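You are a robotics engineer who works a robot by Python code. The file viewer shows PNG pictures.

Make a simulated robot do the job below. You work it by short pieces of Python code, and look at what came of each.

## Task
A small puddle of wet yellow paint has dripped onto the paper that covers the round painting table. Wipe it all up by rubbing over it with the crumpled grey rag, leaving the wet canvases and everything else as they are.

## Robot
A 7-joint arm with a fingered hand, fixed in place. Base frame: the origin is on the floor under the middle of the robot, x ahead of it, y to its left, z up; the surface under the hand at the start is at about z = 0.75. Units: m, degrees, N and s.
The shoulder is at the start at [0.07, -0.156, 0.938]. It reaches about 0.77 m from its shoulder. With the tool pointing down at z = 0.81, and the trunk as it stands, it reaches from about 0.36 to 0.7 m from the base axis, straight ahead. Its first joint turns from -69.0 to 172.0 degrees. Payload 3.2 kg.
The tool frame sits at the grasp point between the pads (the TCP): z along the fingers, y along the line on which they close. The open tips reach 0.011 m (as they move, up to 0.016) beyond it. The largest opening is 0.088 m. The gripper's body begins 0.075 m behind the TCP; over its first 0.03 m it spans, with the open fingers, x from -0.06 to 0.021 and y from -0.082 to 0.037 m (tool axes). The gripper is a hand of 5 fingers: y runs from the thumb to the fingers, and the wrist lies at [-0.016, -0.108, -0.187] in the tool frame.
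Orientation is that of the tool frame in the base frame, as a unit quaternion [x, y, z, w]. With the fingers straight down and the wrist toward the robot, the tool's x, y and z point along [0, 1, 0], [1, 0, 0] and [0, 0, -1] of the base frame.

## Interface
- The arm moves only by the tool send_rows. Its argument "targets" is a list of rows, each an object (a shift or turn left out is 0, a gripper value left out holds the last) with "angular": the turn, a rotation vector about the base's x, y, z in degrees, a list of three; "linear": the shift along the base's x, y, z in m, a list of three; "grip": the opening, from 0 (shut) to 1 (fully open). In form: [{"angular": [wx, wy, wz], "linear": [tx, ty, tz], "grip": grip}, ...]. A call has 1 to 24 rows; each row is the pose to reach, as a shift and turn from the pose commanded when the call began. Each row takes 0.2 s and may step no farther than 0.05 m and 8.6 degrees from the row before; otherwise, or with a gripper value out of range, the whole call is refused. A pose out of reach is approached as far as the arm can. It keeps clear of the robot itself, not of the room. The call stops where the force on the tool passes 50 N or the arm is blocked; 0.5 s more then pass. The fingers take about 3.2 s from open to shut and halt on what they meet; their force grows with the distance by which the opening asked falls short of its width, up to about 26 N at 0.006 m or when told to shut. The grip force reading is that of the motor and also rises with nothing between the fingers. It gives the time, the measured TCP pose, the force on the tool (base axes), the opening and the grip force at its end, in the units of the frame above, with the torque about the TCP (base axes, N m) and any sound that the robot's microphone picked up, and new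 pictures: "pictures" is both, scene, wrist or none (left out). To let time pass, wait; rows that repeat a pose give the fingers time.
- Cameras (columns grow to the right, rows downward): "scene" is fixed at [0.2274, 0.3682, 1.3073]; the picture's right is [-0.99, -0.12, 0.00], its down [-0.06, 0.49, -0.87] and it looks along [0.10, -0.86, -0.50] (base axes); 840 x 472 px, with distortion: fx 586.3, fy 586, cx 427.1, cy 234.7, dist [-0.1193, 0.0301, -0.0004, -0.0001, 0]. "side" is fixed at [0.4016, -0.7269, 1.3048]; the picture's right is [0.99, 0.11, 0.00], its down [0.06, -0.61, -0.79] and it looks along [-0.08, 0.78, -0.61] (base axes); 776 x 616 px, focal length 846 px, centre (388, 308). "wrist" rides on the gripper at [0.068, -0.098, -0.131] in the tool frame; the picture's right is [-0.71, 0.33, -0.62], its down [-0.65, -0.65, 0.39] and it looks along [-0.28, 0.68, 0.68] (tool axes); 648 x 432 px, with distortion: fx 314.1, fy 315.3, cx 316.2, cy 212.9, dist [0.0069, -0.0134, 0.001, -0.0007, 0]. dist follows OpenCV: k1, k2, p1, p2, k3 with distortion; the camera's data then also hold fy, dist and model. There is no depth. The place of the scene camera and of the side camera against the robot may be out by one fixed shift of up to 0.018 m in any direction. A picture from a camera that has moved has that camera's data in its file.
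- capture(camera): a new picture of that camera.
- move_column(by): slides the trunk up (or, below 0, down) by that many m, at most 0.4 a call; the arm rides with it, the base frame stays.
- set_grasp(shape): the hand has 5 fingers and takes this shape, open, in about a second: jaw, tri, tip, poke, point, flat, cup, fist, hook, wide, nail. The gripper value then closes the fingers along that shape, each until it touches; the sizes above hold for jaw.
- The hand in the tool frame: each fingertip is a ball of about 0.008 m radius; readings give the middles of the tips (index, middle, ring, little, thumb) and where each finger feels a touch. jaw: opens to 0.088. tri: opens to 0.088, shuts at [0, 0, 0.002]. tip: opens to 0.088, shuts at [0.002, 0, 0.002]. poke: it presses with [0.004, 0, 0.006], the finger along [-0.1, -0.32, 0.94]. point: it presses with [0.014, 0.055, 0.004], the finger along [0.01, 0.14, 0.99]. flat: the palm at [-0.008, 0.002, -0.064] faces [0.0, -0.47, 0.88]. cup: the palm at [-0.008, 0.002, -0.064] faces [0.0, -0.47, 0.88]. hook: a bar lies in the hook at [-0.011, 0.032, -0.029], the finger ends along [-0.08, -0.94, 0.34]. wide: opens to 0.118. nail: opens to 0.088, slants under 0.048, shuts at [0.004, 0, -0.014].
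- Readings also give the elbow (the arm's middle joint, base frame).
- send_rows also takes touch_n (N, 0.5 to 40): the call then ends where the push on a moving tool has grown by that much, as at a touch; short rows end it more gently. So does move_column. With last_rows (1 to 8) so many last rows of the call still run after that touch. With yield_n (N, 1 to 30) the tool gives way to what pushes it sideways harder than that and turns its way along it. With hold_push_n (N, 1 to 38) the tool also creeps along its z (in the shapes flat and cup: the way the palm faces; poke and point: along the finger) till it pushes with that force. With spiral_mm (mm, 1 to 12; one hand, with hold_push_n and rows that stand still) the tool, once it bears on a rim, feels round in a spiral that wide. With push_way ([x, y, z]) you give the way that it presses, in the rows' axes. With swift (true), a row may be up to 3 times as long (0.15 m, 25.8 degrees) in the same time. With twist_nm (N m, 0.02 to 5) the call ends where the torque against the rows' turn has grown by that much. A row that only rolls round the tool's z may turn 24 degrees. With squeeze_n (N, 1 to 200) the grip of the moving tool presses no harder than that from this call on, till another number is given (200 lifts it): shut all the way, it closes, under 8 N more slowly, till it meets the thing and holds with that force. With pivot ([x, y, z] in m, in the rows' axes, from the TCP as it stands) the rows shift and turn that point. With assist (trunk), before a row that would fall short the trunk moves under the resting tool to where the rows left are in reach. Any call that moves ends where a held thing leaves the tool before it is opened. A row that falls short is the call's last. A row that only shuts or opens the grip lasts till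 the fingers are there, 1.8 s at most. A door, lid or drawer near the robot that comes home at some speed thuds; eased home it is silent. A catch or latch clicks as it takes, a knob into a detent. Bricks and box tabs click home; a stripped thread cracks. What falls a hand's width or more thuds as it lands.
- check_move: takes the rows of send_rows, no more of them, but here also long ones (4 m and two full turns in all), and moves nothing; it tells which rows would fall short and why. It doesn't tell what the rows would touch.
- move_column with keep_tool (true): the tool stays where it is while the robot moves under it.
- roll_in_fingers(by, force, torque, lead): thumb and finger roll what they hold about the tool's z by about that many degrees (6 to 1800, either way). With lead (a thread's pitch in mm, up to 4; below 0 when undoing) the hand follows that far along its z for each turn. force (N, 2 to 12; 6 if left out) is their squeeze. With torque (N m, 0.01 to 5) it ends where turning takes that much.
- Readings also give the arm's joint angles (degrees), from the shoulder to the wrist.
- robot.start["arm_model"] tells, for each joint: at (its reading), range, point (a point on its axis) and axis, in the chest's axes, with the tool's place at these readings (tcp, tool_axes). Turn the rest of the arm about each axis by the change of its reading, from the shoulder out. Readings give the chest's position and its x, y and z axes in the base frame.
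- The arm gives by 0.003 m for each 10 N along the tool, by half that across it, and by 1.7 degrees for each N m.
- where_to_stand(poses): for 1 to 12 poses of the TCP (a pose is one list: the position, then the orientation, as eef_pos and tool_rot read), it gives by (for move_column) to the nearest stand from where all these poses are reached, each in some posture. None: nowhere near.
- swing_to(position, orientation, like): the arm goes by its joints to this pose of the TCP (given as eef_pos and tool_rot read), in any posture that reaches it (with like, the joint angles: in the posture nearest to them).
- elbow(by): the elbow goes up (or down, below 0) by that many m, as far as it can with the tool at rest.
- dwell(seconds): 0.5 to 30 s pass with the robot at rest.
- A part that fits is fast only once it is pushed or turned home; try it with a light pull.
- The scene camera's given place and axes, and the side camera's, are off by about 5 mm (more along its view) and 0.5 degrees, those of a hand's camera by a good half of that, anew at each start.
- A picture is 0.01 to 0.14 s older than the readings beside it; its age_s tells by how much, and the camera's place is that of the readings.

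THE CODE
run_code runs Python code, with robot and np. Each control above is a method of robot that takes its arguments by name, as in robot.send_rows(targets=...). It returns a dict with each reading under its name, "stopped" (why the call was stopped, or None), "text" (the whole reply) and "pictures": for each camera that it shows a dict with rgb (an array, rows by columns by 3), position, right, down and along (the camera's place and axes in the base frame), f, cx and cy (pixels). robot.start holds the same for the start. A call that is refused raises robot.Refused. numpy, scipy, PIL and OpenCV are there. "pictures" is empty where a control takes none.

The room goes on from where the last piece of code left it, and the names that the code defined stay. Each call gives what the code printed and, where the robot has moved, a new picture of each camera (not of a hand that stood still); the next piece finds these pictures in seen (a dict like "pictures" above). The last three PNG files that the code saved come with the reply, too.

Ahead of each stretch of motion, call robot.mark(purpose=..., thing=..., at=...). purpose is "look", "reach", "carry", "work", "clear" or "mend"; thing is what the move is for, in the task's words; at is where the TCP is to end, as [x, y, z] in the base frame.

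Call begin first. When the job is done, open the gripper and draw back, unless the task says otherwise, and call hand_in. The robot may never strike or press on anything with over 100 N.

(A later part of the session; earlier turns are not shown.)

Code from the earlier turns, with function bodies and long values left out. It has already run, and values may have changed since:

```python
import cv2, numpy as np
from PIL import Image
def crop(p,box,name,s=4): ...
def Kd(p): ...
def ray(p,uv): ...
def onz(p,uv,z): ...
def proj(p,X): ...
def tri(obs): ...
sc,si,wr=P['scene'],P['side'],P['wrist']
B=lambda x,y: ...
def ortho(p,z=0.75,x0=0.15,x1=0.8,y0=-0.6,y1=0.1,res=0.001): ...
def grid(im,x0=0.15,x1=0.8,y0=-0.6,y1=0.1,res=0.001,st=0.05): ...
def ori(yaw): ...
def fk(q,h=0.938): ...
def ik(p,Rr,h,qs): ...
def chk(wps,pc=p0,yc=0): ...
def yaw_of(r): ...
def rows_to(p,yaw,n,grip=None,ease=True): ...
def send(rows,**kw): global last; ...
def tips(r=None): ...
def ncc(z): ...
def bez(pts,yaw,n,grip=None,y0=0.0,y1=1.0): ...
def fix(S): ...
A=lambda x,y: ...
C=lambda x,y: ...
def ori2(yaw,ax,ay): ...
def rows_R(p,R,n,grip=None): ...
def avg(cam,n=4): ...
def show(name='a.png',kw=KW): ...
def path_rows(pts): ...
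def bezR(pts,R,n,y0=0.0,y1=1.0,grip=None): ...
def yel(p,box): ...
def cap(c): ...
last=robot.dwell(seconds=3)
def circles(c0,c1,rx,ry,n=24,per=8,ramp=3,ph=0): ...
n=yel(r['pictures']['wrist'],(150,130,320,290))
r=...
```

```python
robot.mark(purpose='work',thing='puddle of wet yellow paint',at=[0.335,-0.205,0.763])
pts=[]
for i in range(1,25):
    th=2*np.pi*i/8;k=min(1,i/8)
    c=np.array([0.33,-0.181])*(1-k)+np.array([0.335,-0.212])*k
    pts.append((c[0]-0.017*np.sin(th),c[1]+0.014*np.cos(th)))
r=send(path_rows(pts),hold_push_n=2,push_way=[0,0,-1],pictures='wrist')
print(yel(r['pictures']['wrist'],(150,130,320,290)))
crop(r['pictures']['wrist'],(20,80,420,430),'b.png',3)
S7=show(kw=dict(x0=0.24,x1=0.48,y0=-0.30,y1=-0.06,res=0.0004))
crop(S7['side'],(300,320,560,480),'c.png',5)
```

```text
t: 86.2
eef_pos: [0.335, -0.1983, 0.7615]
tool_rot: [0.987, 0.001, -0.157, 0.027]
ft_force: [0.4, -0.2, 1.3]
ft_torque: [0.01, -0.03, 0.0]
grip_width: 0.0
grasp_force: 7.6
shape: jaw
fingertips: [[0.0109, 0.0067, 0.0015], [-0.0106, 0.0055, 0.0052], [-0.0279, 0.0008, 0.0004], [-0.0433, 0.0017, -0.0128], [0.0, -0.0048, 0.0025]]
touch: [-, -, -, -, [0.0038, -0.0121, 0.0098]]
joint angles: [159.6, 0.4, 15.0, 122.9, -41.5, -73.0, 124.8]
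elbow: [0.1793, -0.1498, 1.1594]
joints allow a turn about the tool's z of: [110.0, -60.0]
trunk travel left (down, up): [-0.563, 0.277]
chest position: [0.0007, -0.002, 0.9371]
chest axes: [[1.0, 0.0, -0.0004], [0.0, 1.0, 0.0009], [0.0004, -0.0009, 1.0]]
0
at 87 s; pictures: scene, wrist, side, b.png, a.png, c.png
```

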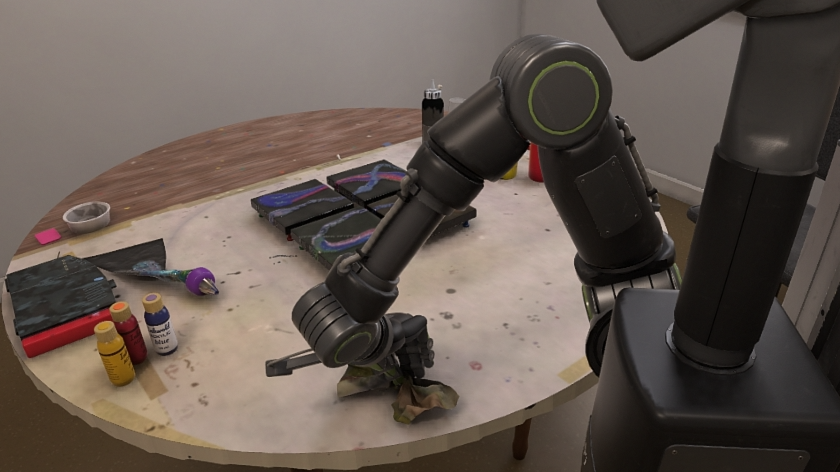

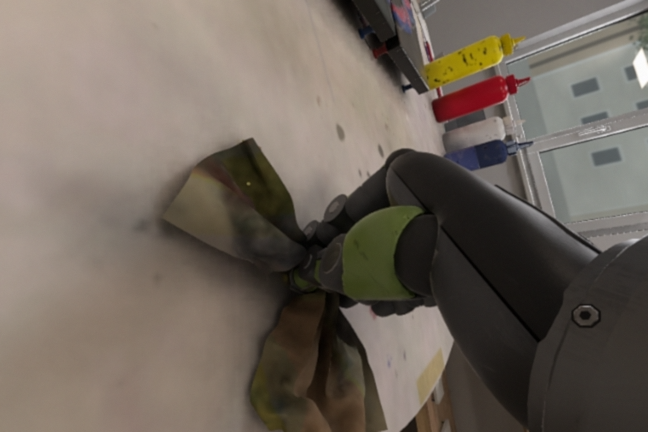

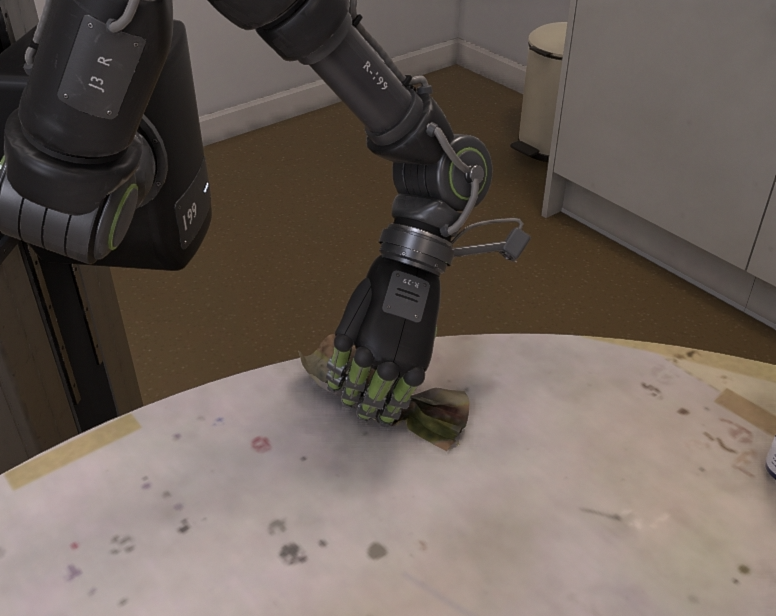

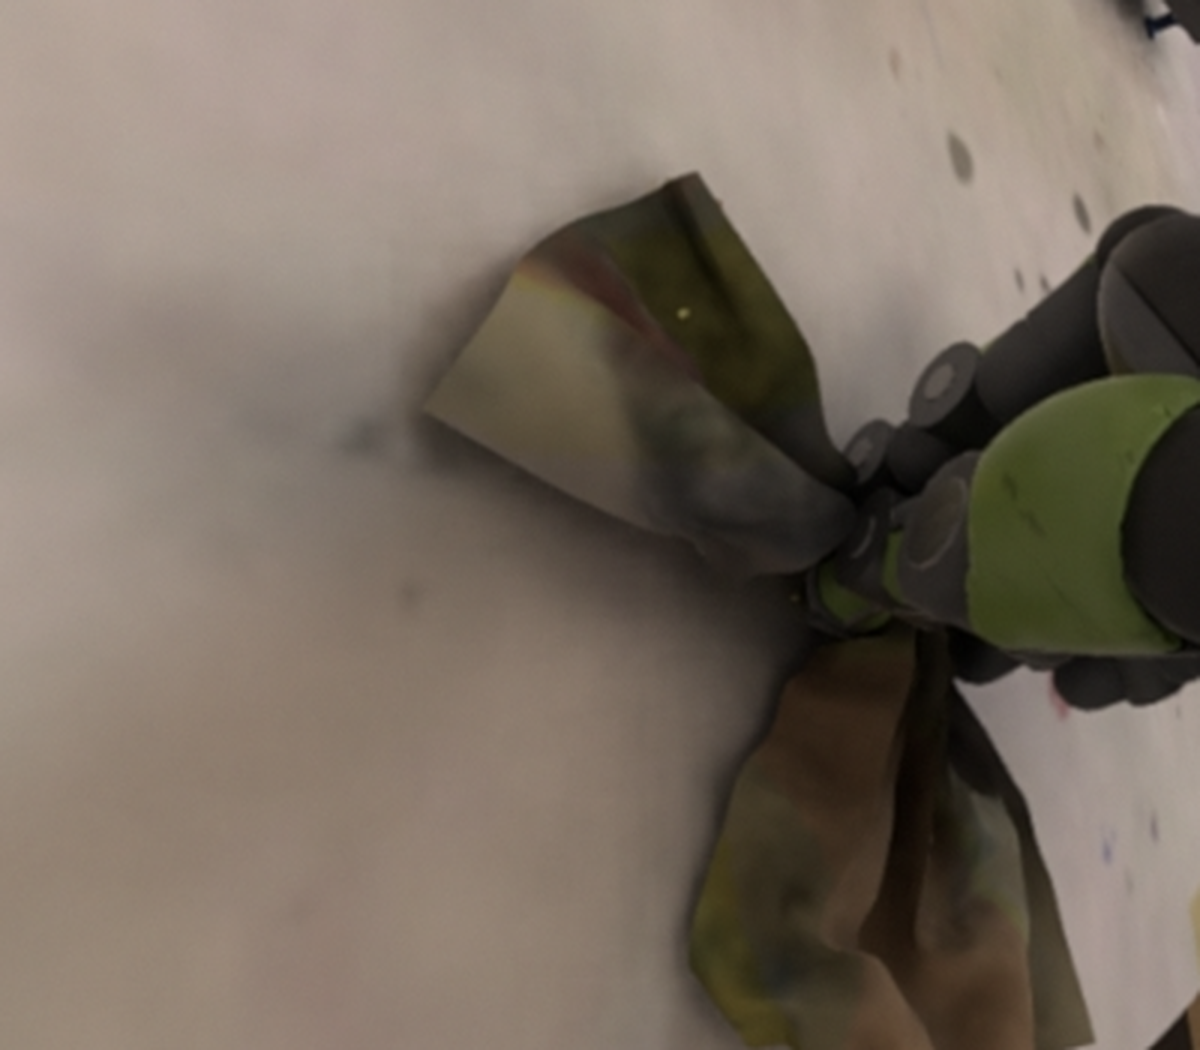

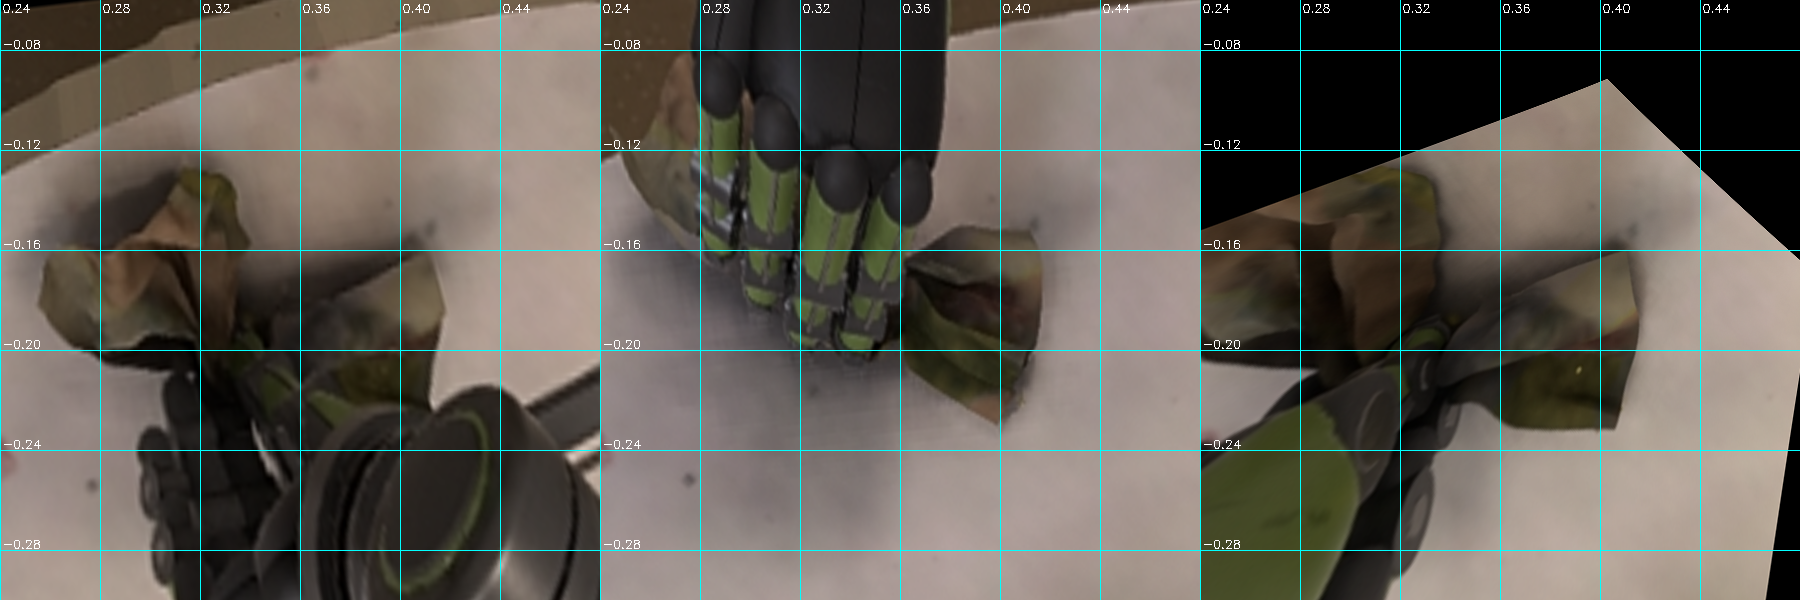

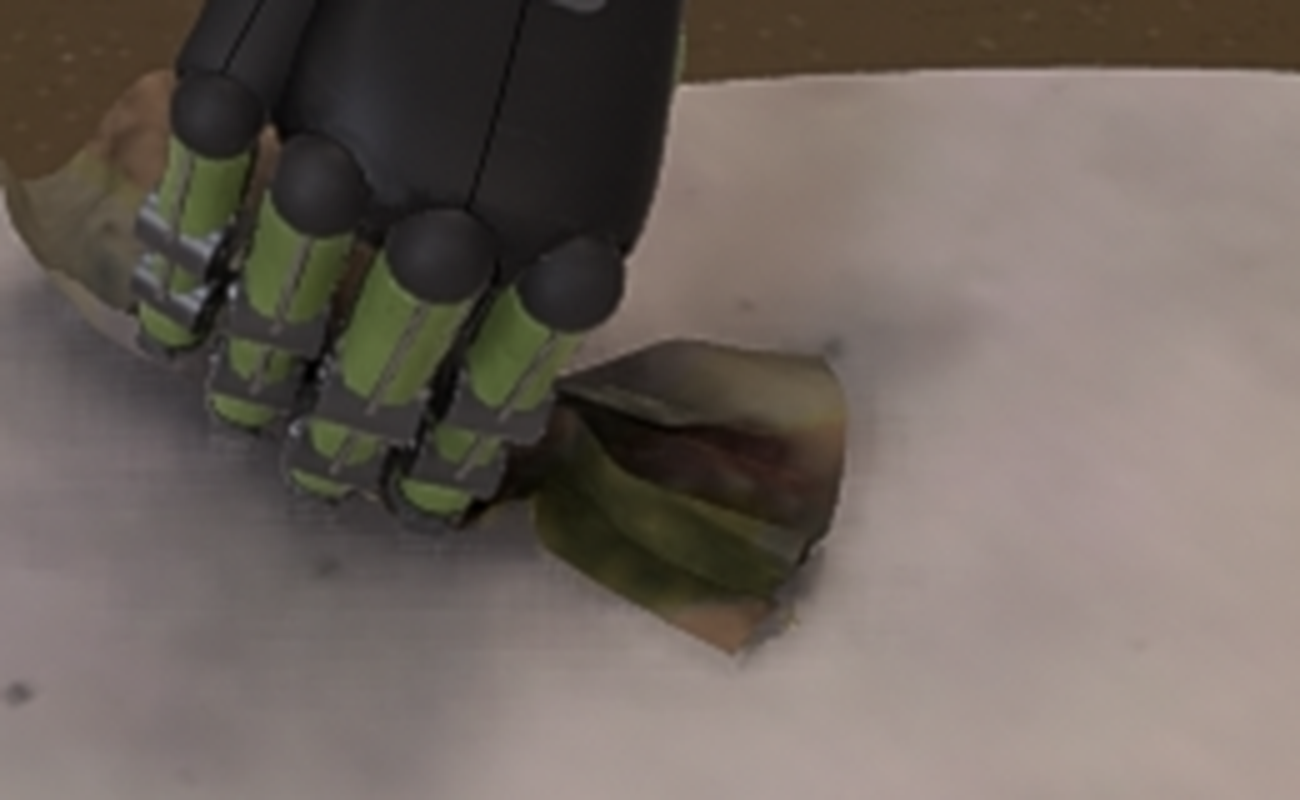

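```python
from scipy.interpolate import CubicSpline
def spline_pts(way,n=24):
    way=np.array(way);d=np.r_[0,np.cumsum(np.linalg.norm(np.diff(way,axis=0),axis=1))]
    cs=CubicSpline(d/d[-1],way,bc_type='natural');return cs(np.arange(1,n+1)/n)
robot.mark(purpose='work',thing='puddle of wet yellow paint',at=[0.372,-0.218,0.763])
way=[last['eef_pos'][:2],(0.31,-0.195),(0.295,-0.183),(0.308,-0.172),(0.315,-0.187),(0.298,-0.192),(0.305,-0.178),(0.335,-0.195),(0.372,-0.208),(0.368,-0.226),(0.35,-0.215),(0.372,-0.218)]
send(path_rows(spline_pts(way)),hold_push_n=2,push_way=[0,0,-1])
rows=bezR([[0.372,-0.218,0.81],[0.42,-0.24,0.825],[0.46,-0.265,0.82]],ori2(-70,0,6),10,y0=0.2)
c=robot.check_move(targets=rows+rows_R([0.483,-0.278,0.78],ori(-40),1))['text'];print(c)
if c.startswith('every'):
    robot.mark(purpose='carry',thing='crumpled grey rag',at=[0.46,-0.265,0.82])
    send(rows)
    S8=show(kw=dict(x0=0.24,x1=0.48,y0=-0.30,y1=-0.06,res=0.0004))
    crop(S8['side'],(280,320,540,480),'b.png',5)
    crop(S8['scene'],(290,330,490,470),'c.png',6)
```

```text
t: 92.6
eef_pos: [0.3727, -0.2181, 0.7619]
tool_rot: [0.987, 0.0, -0.158, 0.027]
ft_force: [0.5, 0.6, 1.5]
ft_torque: [-0.01, -0.04, 0.01]
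grip_width: 0.0
grasp_force: 7.2
shape: jaw
fingertips: [[0.0085, 0.0081, 0.0003], [-0.0106, 0.0055, 0.0052], [-0.0279, 0.0008, 0.0004], [-0.0433, 0.0017, -0.0128], [0.0, -0.0048, 0.0025]]
touch: [[0.0148, 0.011, 0.0092], -, -, -, [0.0043, -0.0102, 0.011]]
joint angles: [155.0, -2.3, 9.1, 114.5, -40.6, -71.7, 117.7]
elbow: [0.2018, -0.1438, 1.1524]
joints allow a turn about the tool's z of: [110.0, -40.0]
trunk travel left (down, up): [-0.563, 0.277]
chest position: [-0.0003, -0.0007, 0.9368]
chest axes: [[1.0, 0.0, -0.0002], [0.0, 1.0, 0.0007], [0.0002, -0.0007, 1.0]]
every row is in reach
fingertips at the last pose, as now bent (base frame): [[0.495, -0.276, 0.778], [0.48, -0.289, 0.774], [0.465, -0.299, 0.779], [0.456, -0.313, 0.792], [0.479, -0.274, 0.777]]
t: 95.0
eef_pos: [0.4596, -0.2655, 0.8198]
tool_rot: [0.984, 0.171, -0.051, -0.01]
ft_force: [0.1, -0.2, 0.1]
ft_torque: [-0.02, 0.0, 0.01]
grip_width: 0.0
grasp_force: 7.1
shape: jaw
fingertips: [[0.0085, 0.0081, 0.0003], [-0.0106, 0.0055, 0.0052], [-0.0279, 0.0008, 0.0004], [-0.0433, 0.0017, -0.0128], [0.0, -0.0048, 0.0025]]
joint angles: [163.5, 8.8, 2.4, 110.0, -53.7, -58.5, 99.1]
elbow: [0.1654, -0.1953, 1.1676]
joints allow a turn about the tool's z of: [100.0, -20.0]
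trunk travel left (down, up): [-0.563, 0.277]
chest position: [0.0001, -0.0018, 0.938]
chest axes: [[1.0, 0.0, -0.0005], [0.0, 1.0, 0.0012], [0.0005, -0.0012, 1.0]]
at 95 s; pictures: scene, wrist, side, a.png, b.png, c.png
```

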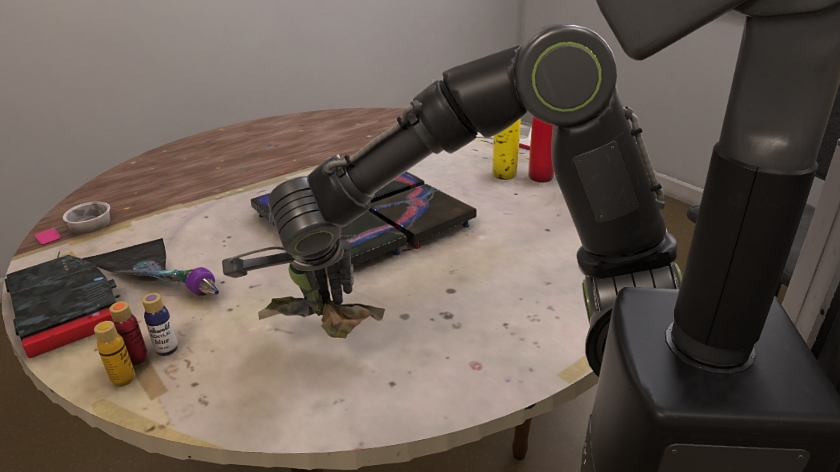

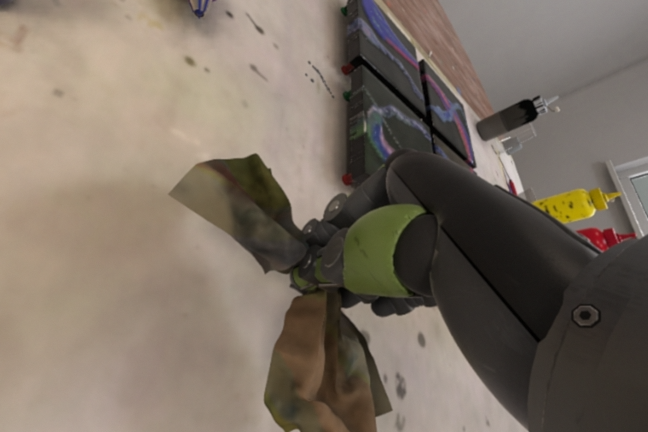

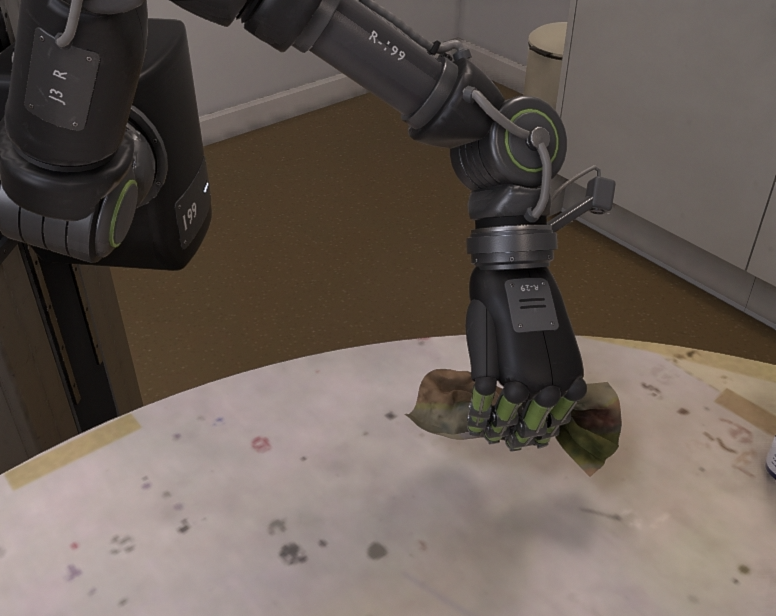

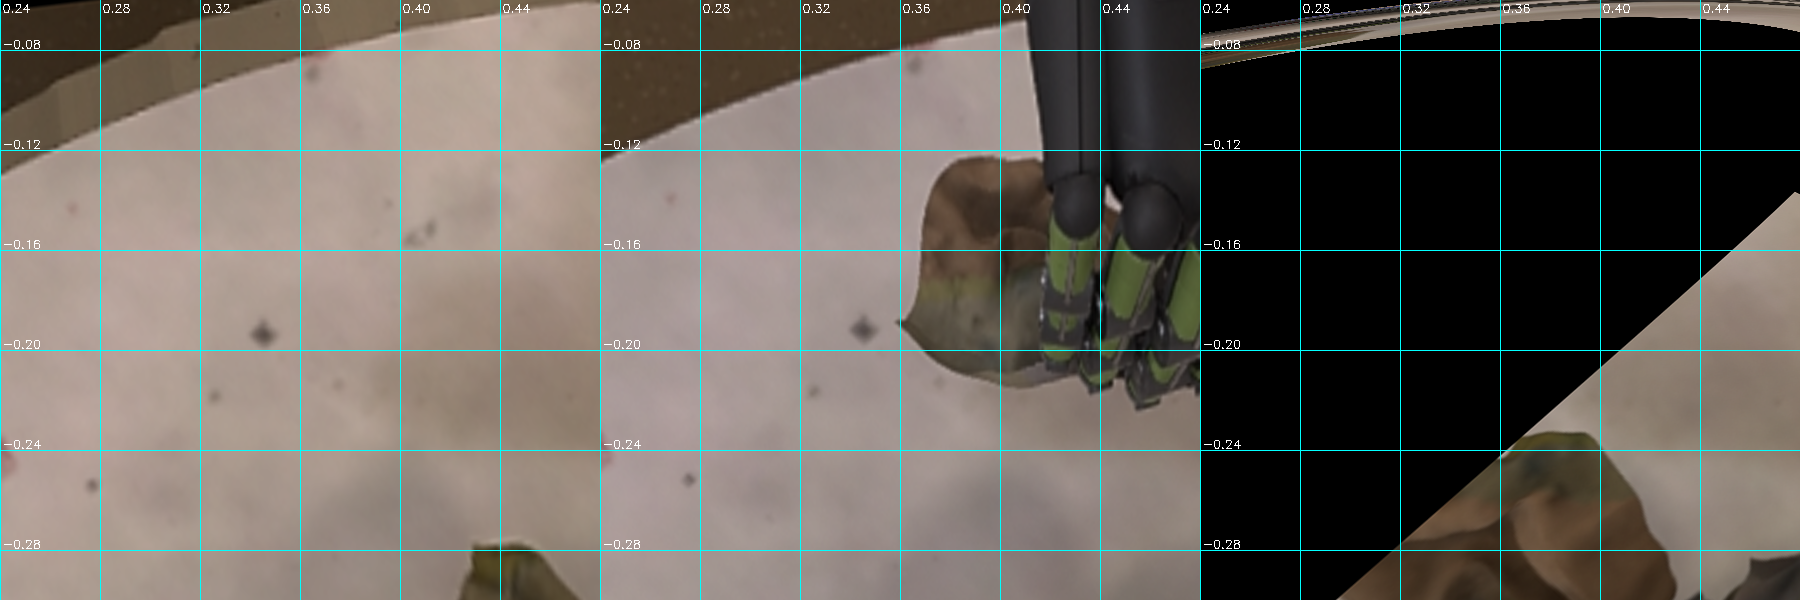

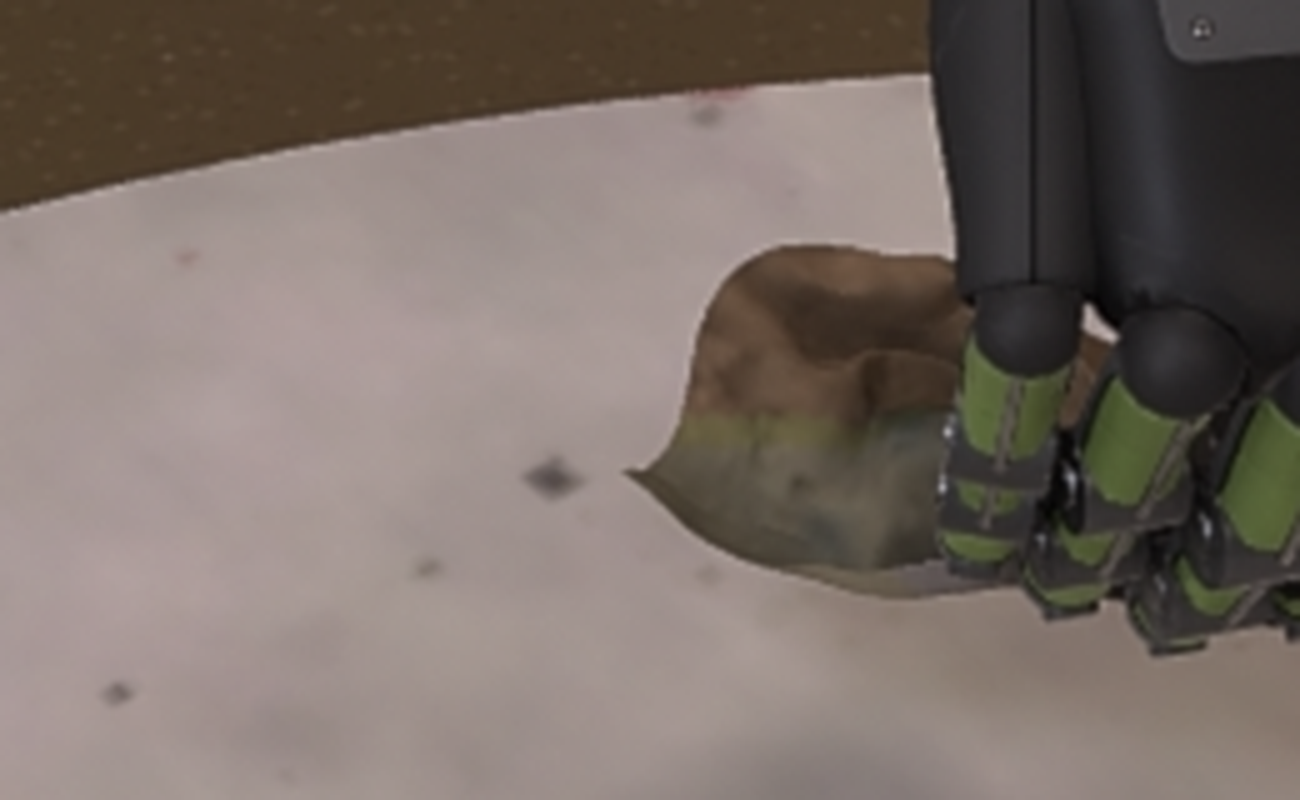

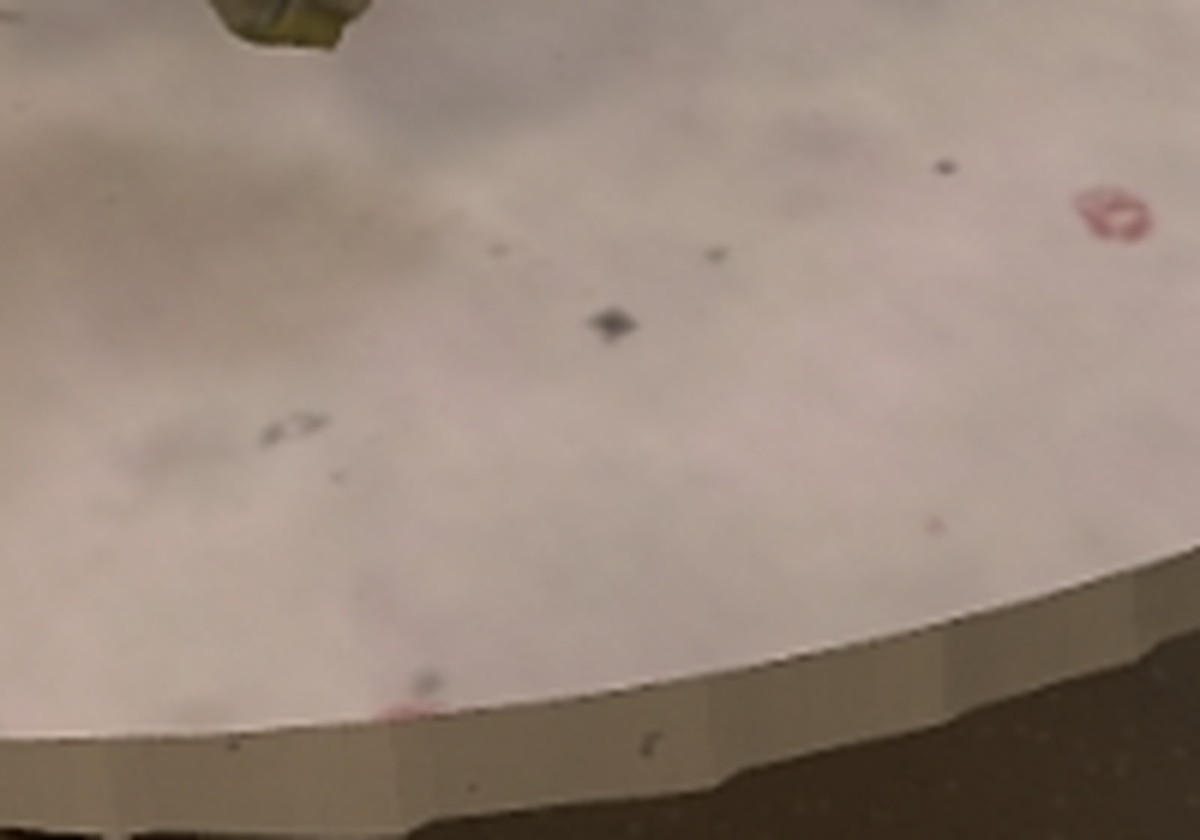

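```python
def ymap(p):
    a=np.asarray(p['rgb']).astype(np.float32)
    return ((a[...,0]+a[...,1])/2-a[...,2])/(a.sum(2)/3+5)
def ydiff(now,ref,box,name,s=5):
    d=ymap(now)-ymap(ref);d=cv2.GaussianBlur(d,(0,0),0.6)[box[1]:box[3],box[0]:box[2]]
    d-=np.median(d)
    n=ymap(now)[box[1]:box[3],box[0]:box[2]];n=n-cv2.medianBlur((n*400).clip(0,255).astype(np.uint8),21)/400
    im=np.vstack([d,n]);im=(128+im*1200).clip(0,255).astype(np.uint8)
    Image.fromarray(cv2.resize(im,None,fx=s,fy=s,interpolation=cv2.INTER_NEAREST)).save(name)
ydiff(S8['scene'],sc,(270,335,510,465),'a.png',4)
```

```text
at 95 s; pictures: a.png
```

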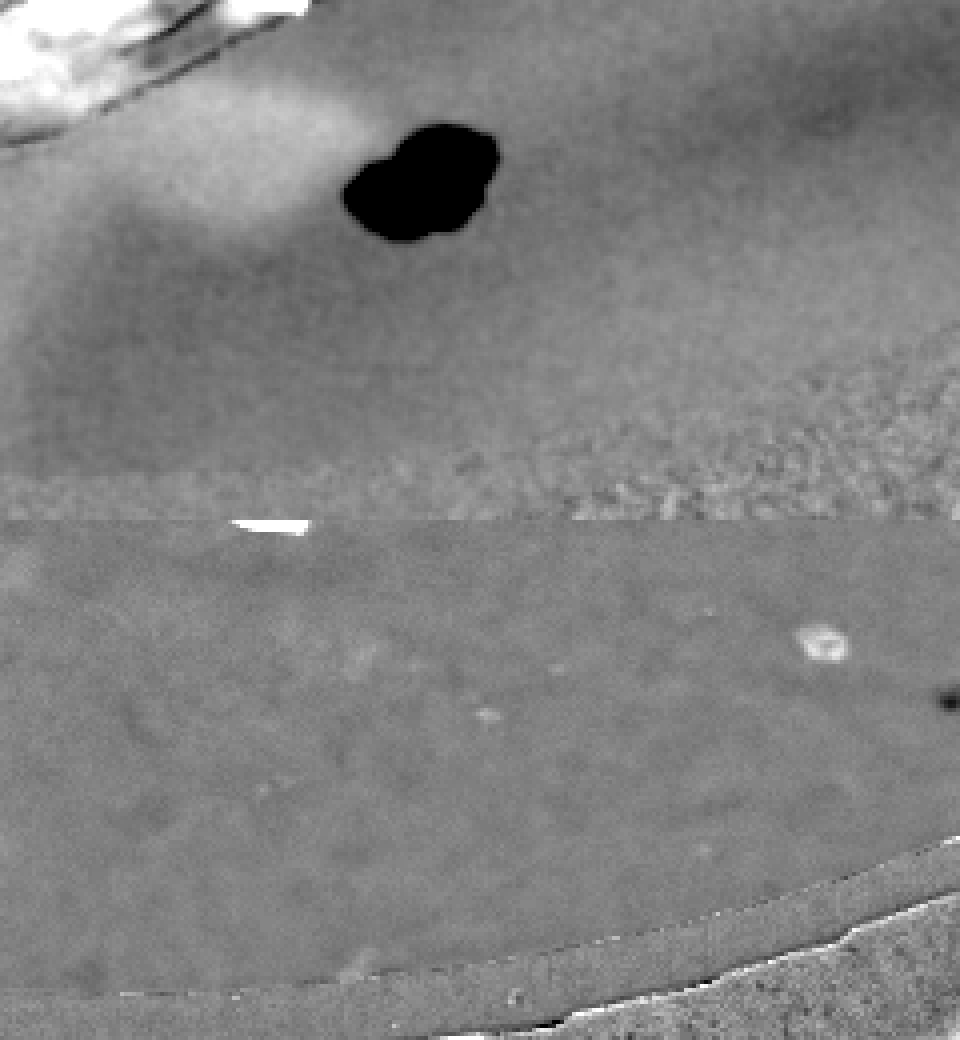

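```python
rows=bezR([[0.484,-0.279,0.815],[0.484,-0.279,0.768]],ori(-34),10,y1=0.8)
c=robot.check_move(targets=rows)['text'];print(c)
if c.startswith('every'):
    robot.mark(purpose='carry',thing='crumpled grey rag',at=[0.484,-0.279,0.768])
    send(rows)
    robot.mark(purpose='clear',thing='crumpled grey rag',at=[0.484,-0.279,0.768])
    r=send([{'grip':0.6},{'grip':0.85,'linear':[0,0,0.002]}],pictures='both')
    crop(r['pictures']['wrist'],(110,120,510,430),'a.png',3)
```

```text
every row is in reach
fingertips at the last pose, as now bent (base frame): [[0.496, -0.275, 0.766], [0.483, -0.289, 0.762], [0.468, -0.302, 0.767], [0.461, -0.316, 0.78], [0.48, -0.275, 0.765]]
t: 97.5
eef_pos: [0.4835, -0.2782, 0.7671]
tool_rot: [0.882, 0.472, 0.001, 0.0]
ft_force: [-0.2, -0.8, 0.5]
ft_torque: [-0.01, -0.01, 0.0]
grip_width: 0.0
grasp_force: 7.8
shape: jaw
fingertips: [[0.0085, 0.0081, 0.0003], [-0.0106, 0.0055, 0.0052], [-0.0279, 0.0008, 0.0004], [-0.0433, 0.0017, -0.0128], [0.0, -0.0048, 0.0025]]
joint angles: [164.6, 17.2, -8.0, 121.0, -83.6, -24.2, 91.2]
elbow: [0.158, -0.2313, 1.1568]
joints allow a turn about the tool's z of: [150.0, -20.0]
trunk travel left (down, up): [-0.563, 0.277]
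chest position: [0.0002, -0.0019, 0.9378]
chest axes: [[1.0, 0.0, -0.0005], [0.0, 1.0, 0.0013], [0.0005, -0.0013, 1.0]]
t: 100.1
eef_pos: [0.4845, -0.2772, 0.7688]
tool_rot: [0.882, 0.472, 0.001, 0.001]
ft_force: [0.3, 0.3, 0.1]
ft_torque: [-0.01, 0.03, 0.01]
grip_width: 0.0747
grasp_force: 0.0
shape: jaw
fingertips: [[0.0089, 0.044, 0.0005], [-0.0105, 0.0446, 0.0032], [-0.0278, 0.0451, 0.0016], [-0.0454, 0.0423, -0.0175], [0.0006, -0.045, 0.0029]]
joint angles: [164.9, 17.3, -7.9, 120.9, -83.1, -24.5, 90.6]
elbow: [0.1589, -0.2338, 1.1589]
joints allow a turn about the tool's z of: [150.0, -20.0]
trunk travel left (down, up): [-0.563, 0.277]
chest position: [0.0001, -0.0019, 0.9378]
chest axes: [[1.0, 0.0, -0.0005], [0.0, 1.0, 0.0013], [0.0005, -0.0013, 1.0]]
at 100 s; pictures: scene, wrist, side, a.png
```

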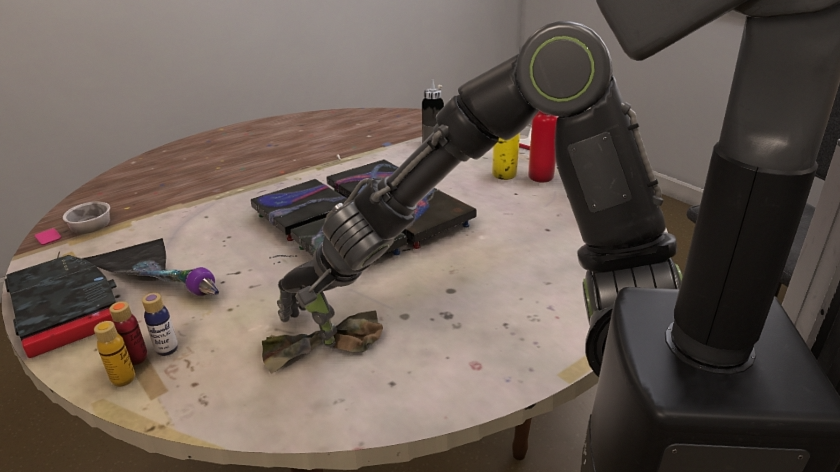

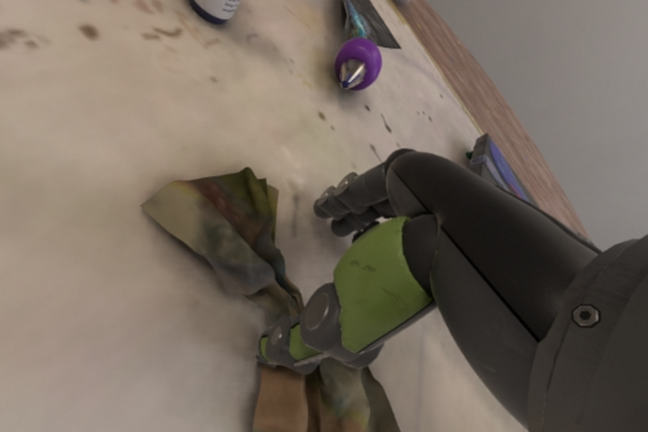

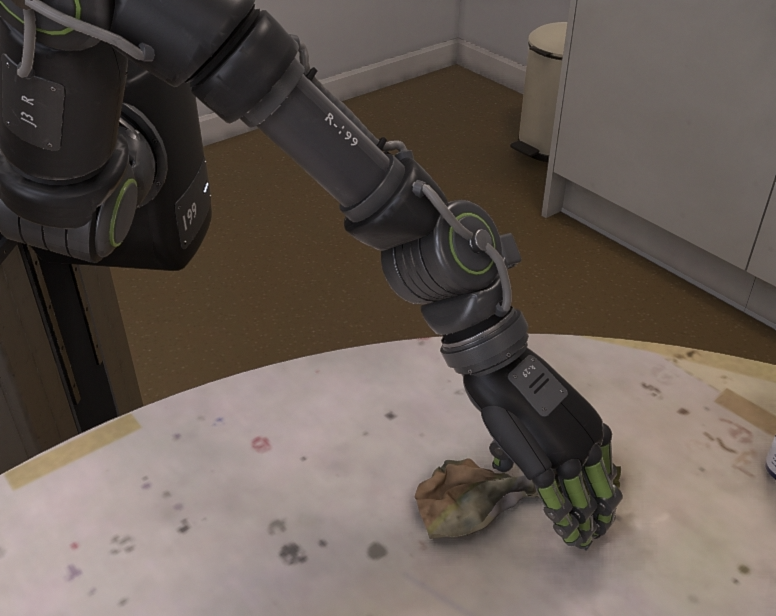

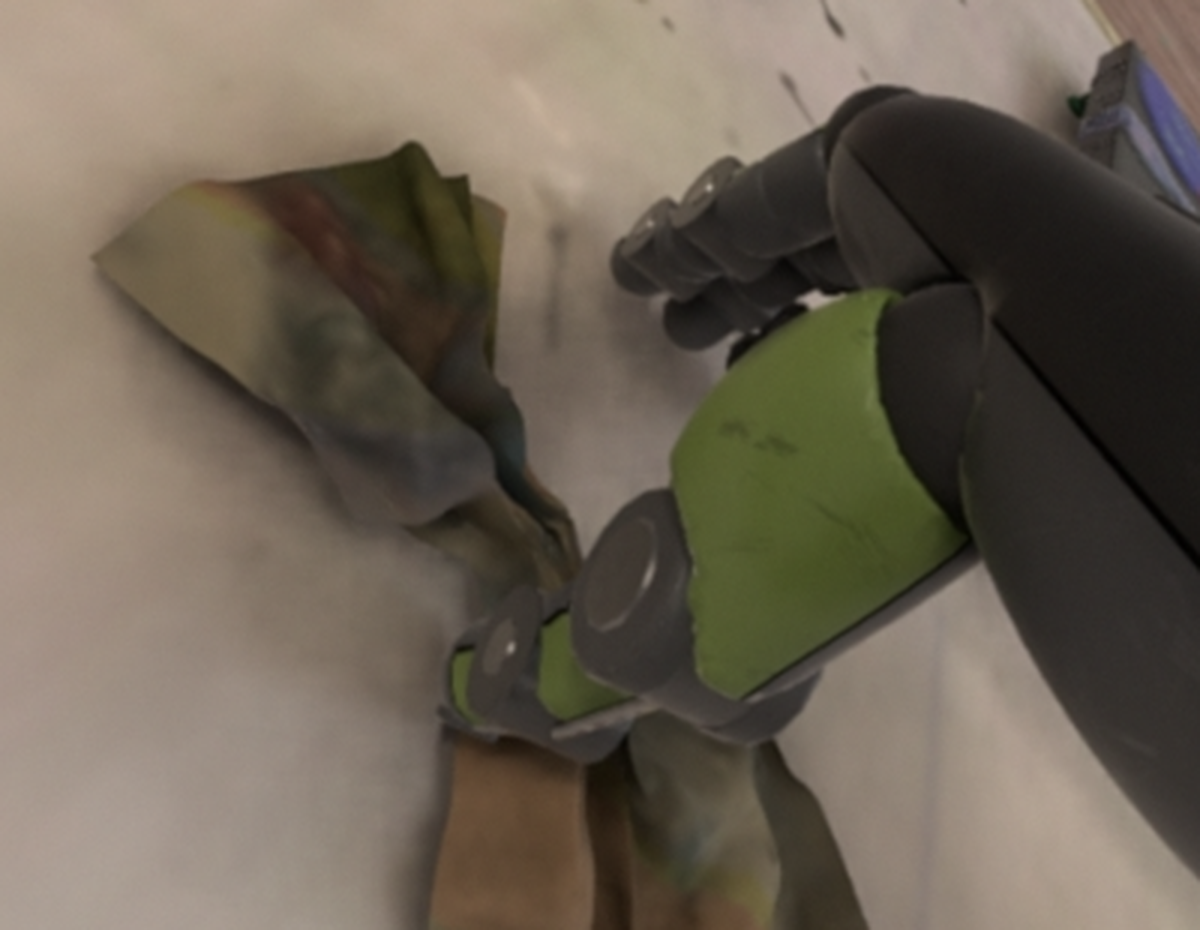

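```python
rows=bezR([[0.4845,-0.277,0.84],[0.49,-0.29,0.91]],ori(-34),8,grip=1.0)
c=robot.check_move(targets=rows)['text'];print(c)
if c.startswith('every'):
    robot.mark(purpose='clear',thing='crumpled grey rag',at=[0.49,-0.29,0.91])
    send(rows)
    S9=show(kw=dict(x0=0.28,x1=0.6,y0=-0.40,y1=-0.08,res=0.0005))
    crop(S9['side'],(300,330,680,616),'b.png',3)
    d=np.abs(S9['scene']['rgb'].astype(int)-np.asarray(sc['rgb']).astype(int)).max(2)
    Image.fromarray((d*4).clip(0,255).astype(np.uint8)).save('c.png')
```

```text
every row is in reach
fingertips at the last pose, as now bent (base frame): [[0.531, -0.308, 0.909], [0.521, -0.325, 0.907], [0.511, -0.339, 0.909], [0.499, -0.352, 0.928], [0.452, -0.266, 0.908]]
t: 102.2
eef_pos: [0.4901, -0.2919, 0.9119]
tool_rot: [0.882, 0.471, -0.004, -0.002]
ft_force: [-0.5, -0.4, 0.0]
ft_torque: [-0.01, -0.01, -0.01]
grip_width: 0.0867
grasp_force: 0.0
shape: jaw
fingertips: [[0.0091, 0.0479, -0.001], [-0.0095, 0.0524, 0.0023], [-0.0279, 0.0494, -0.0001], [-0.0452, 0.0471, -0.0198], [0.0003, -0.0526, 0.0034]]
joint angles: [169.6, -17.6, -27.5, 108.4, 19.8, -34.9, 2.1]
elbow: [0.1391, -0.0923, 1.1684]
joints allow a turn about the tool's z of: [0.0, -140.0]
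trunk travel left (down, up): [-0.563, 0.277]
chest position: [0.001, -0.0011, 0.9373]
chest axes: [[1.0, 0.0, -0.0004], [0.0, 1.0, 0.001], [0.0004, -0.001, 1.0]]
at 102 s; pictures: scene, wrist, side, a.png, b.png, c.png
```

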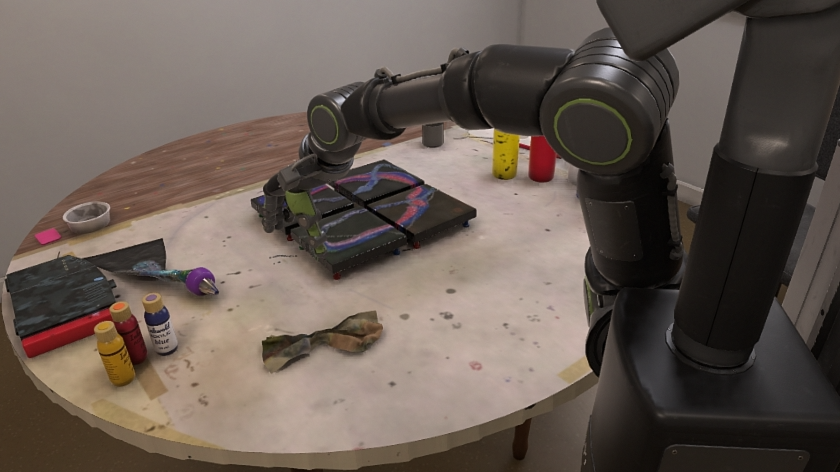

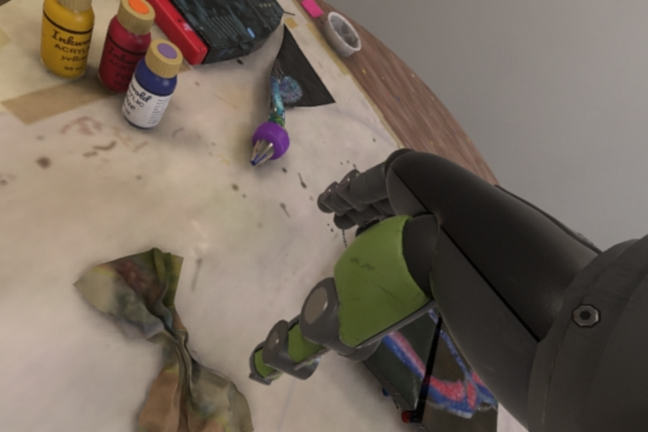

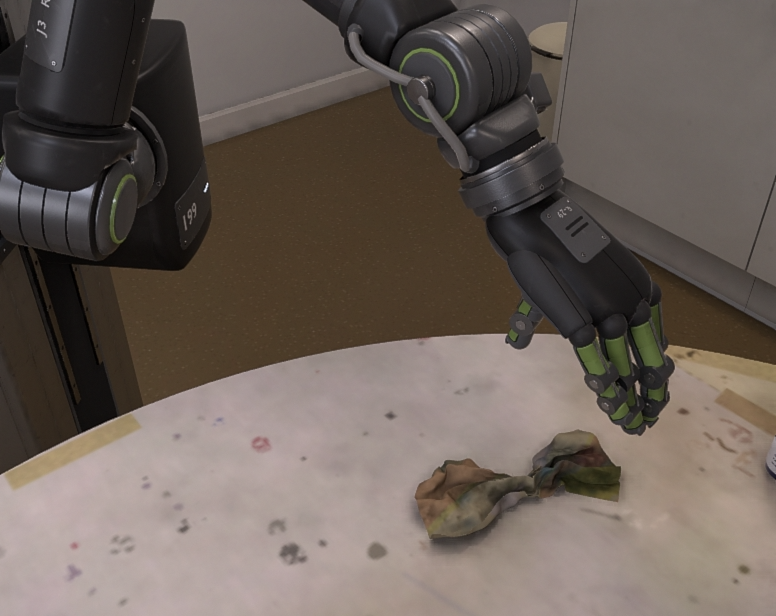

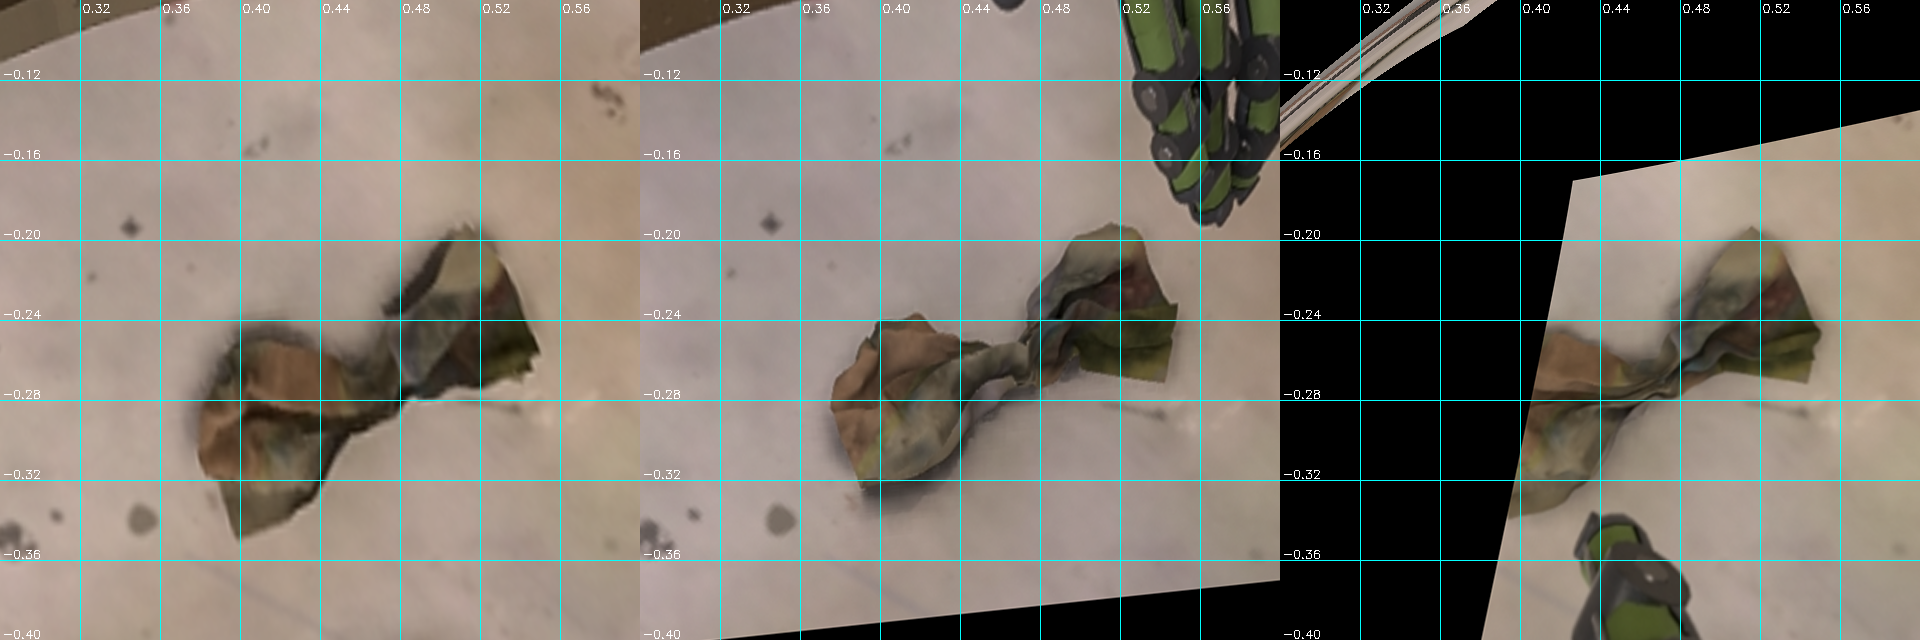

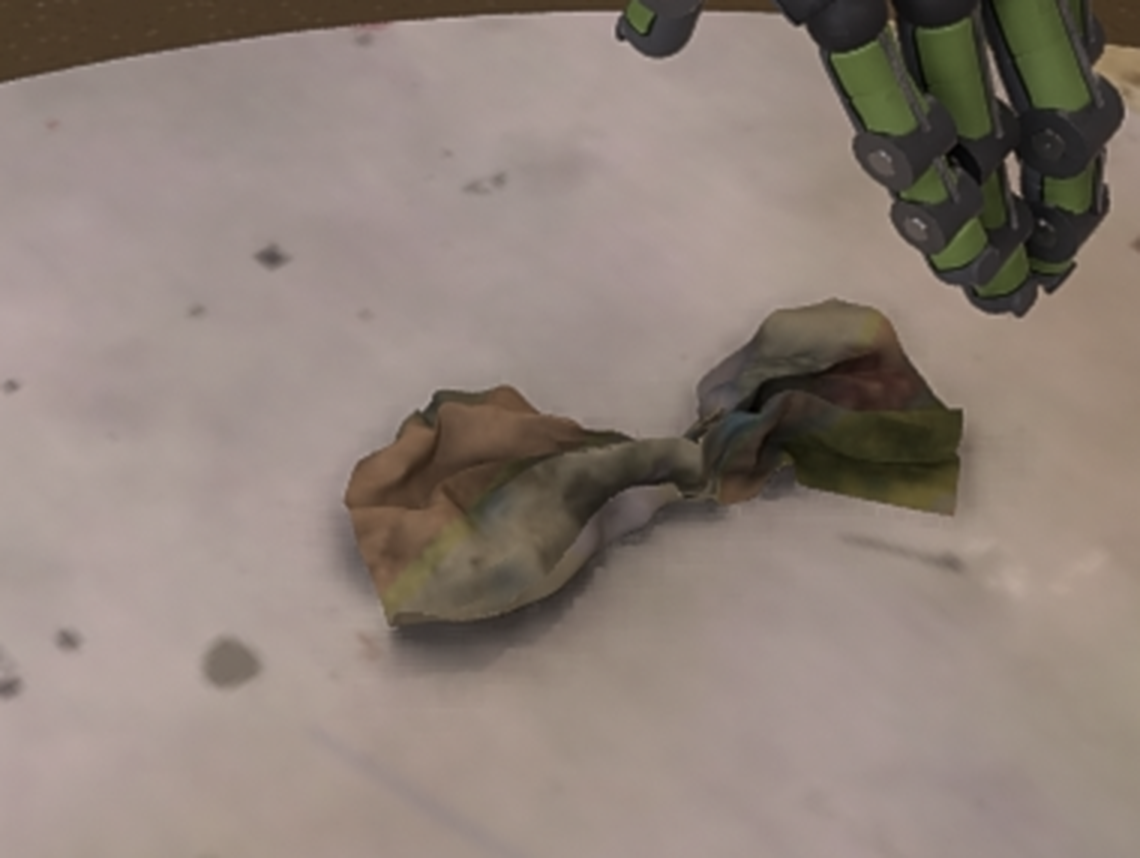

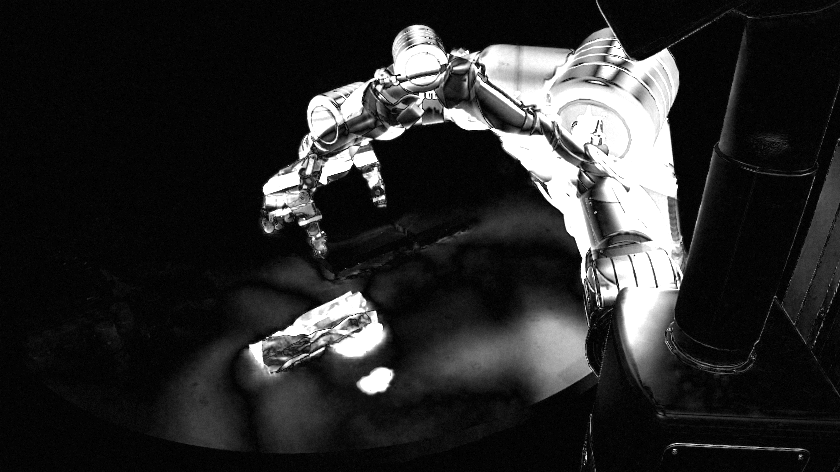

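Request:
hand_in()

```text
Handed in.
```

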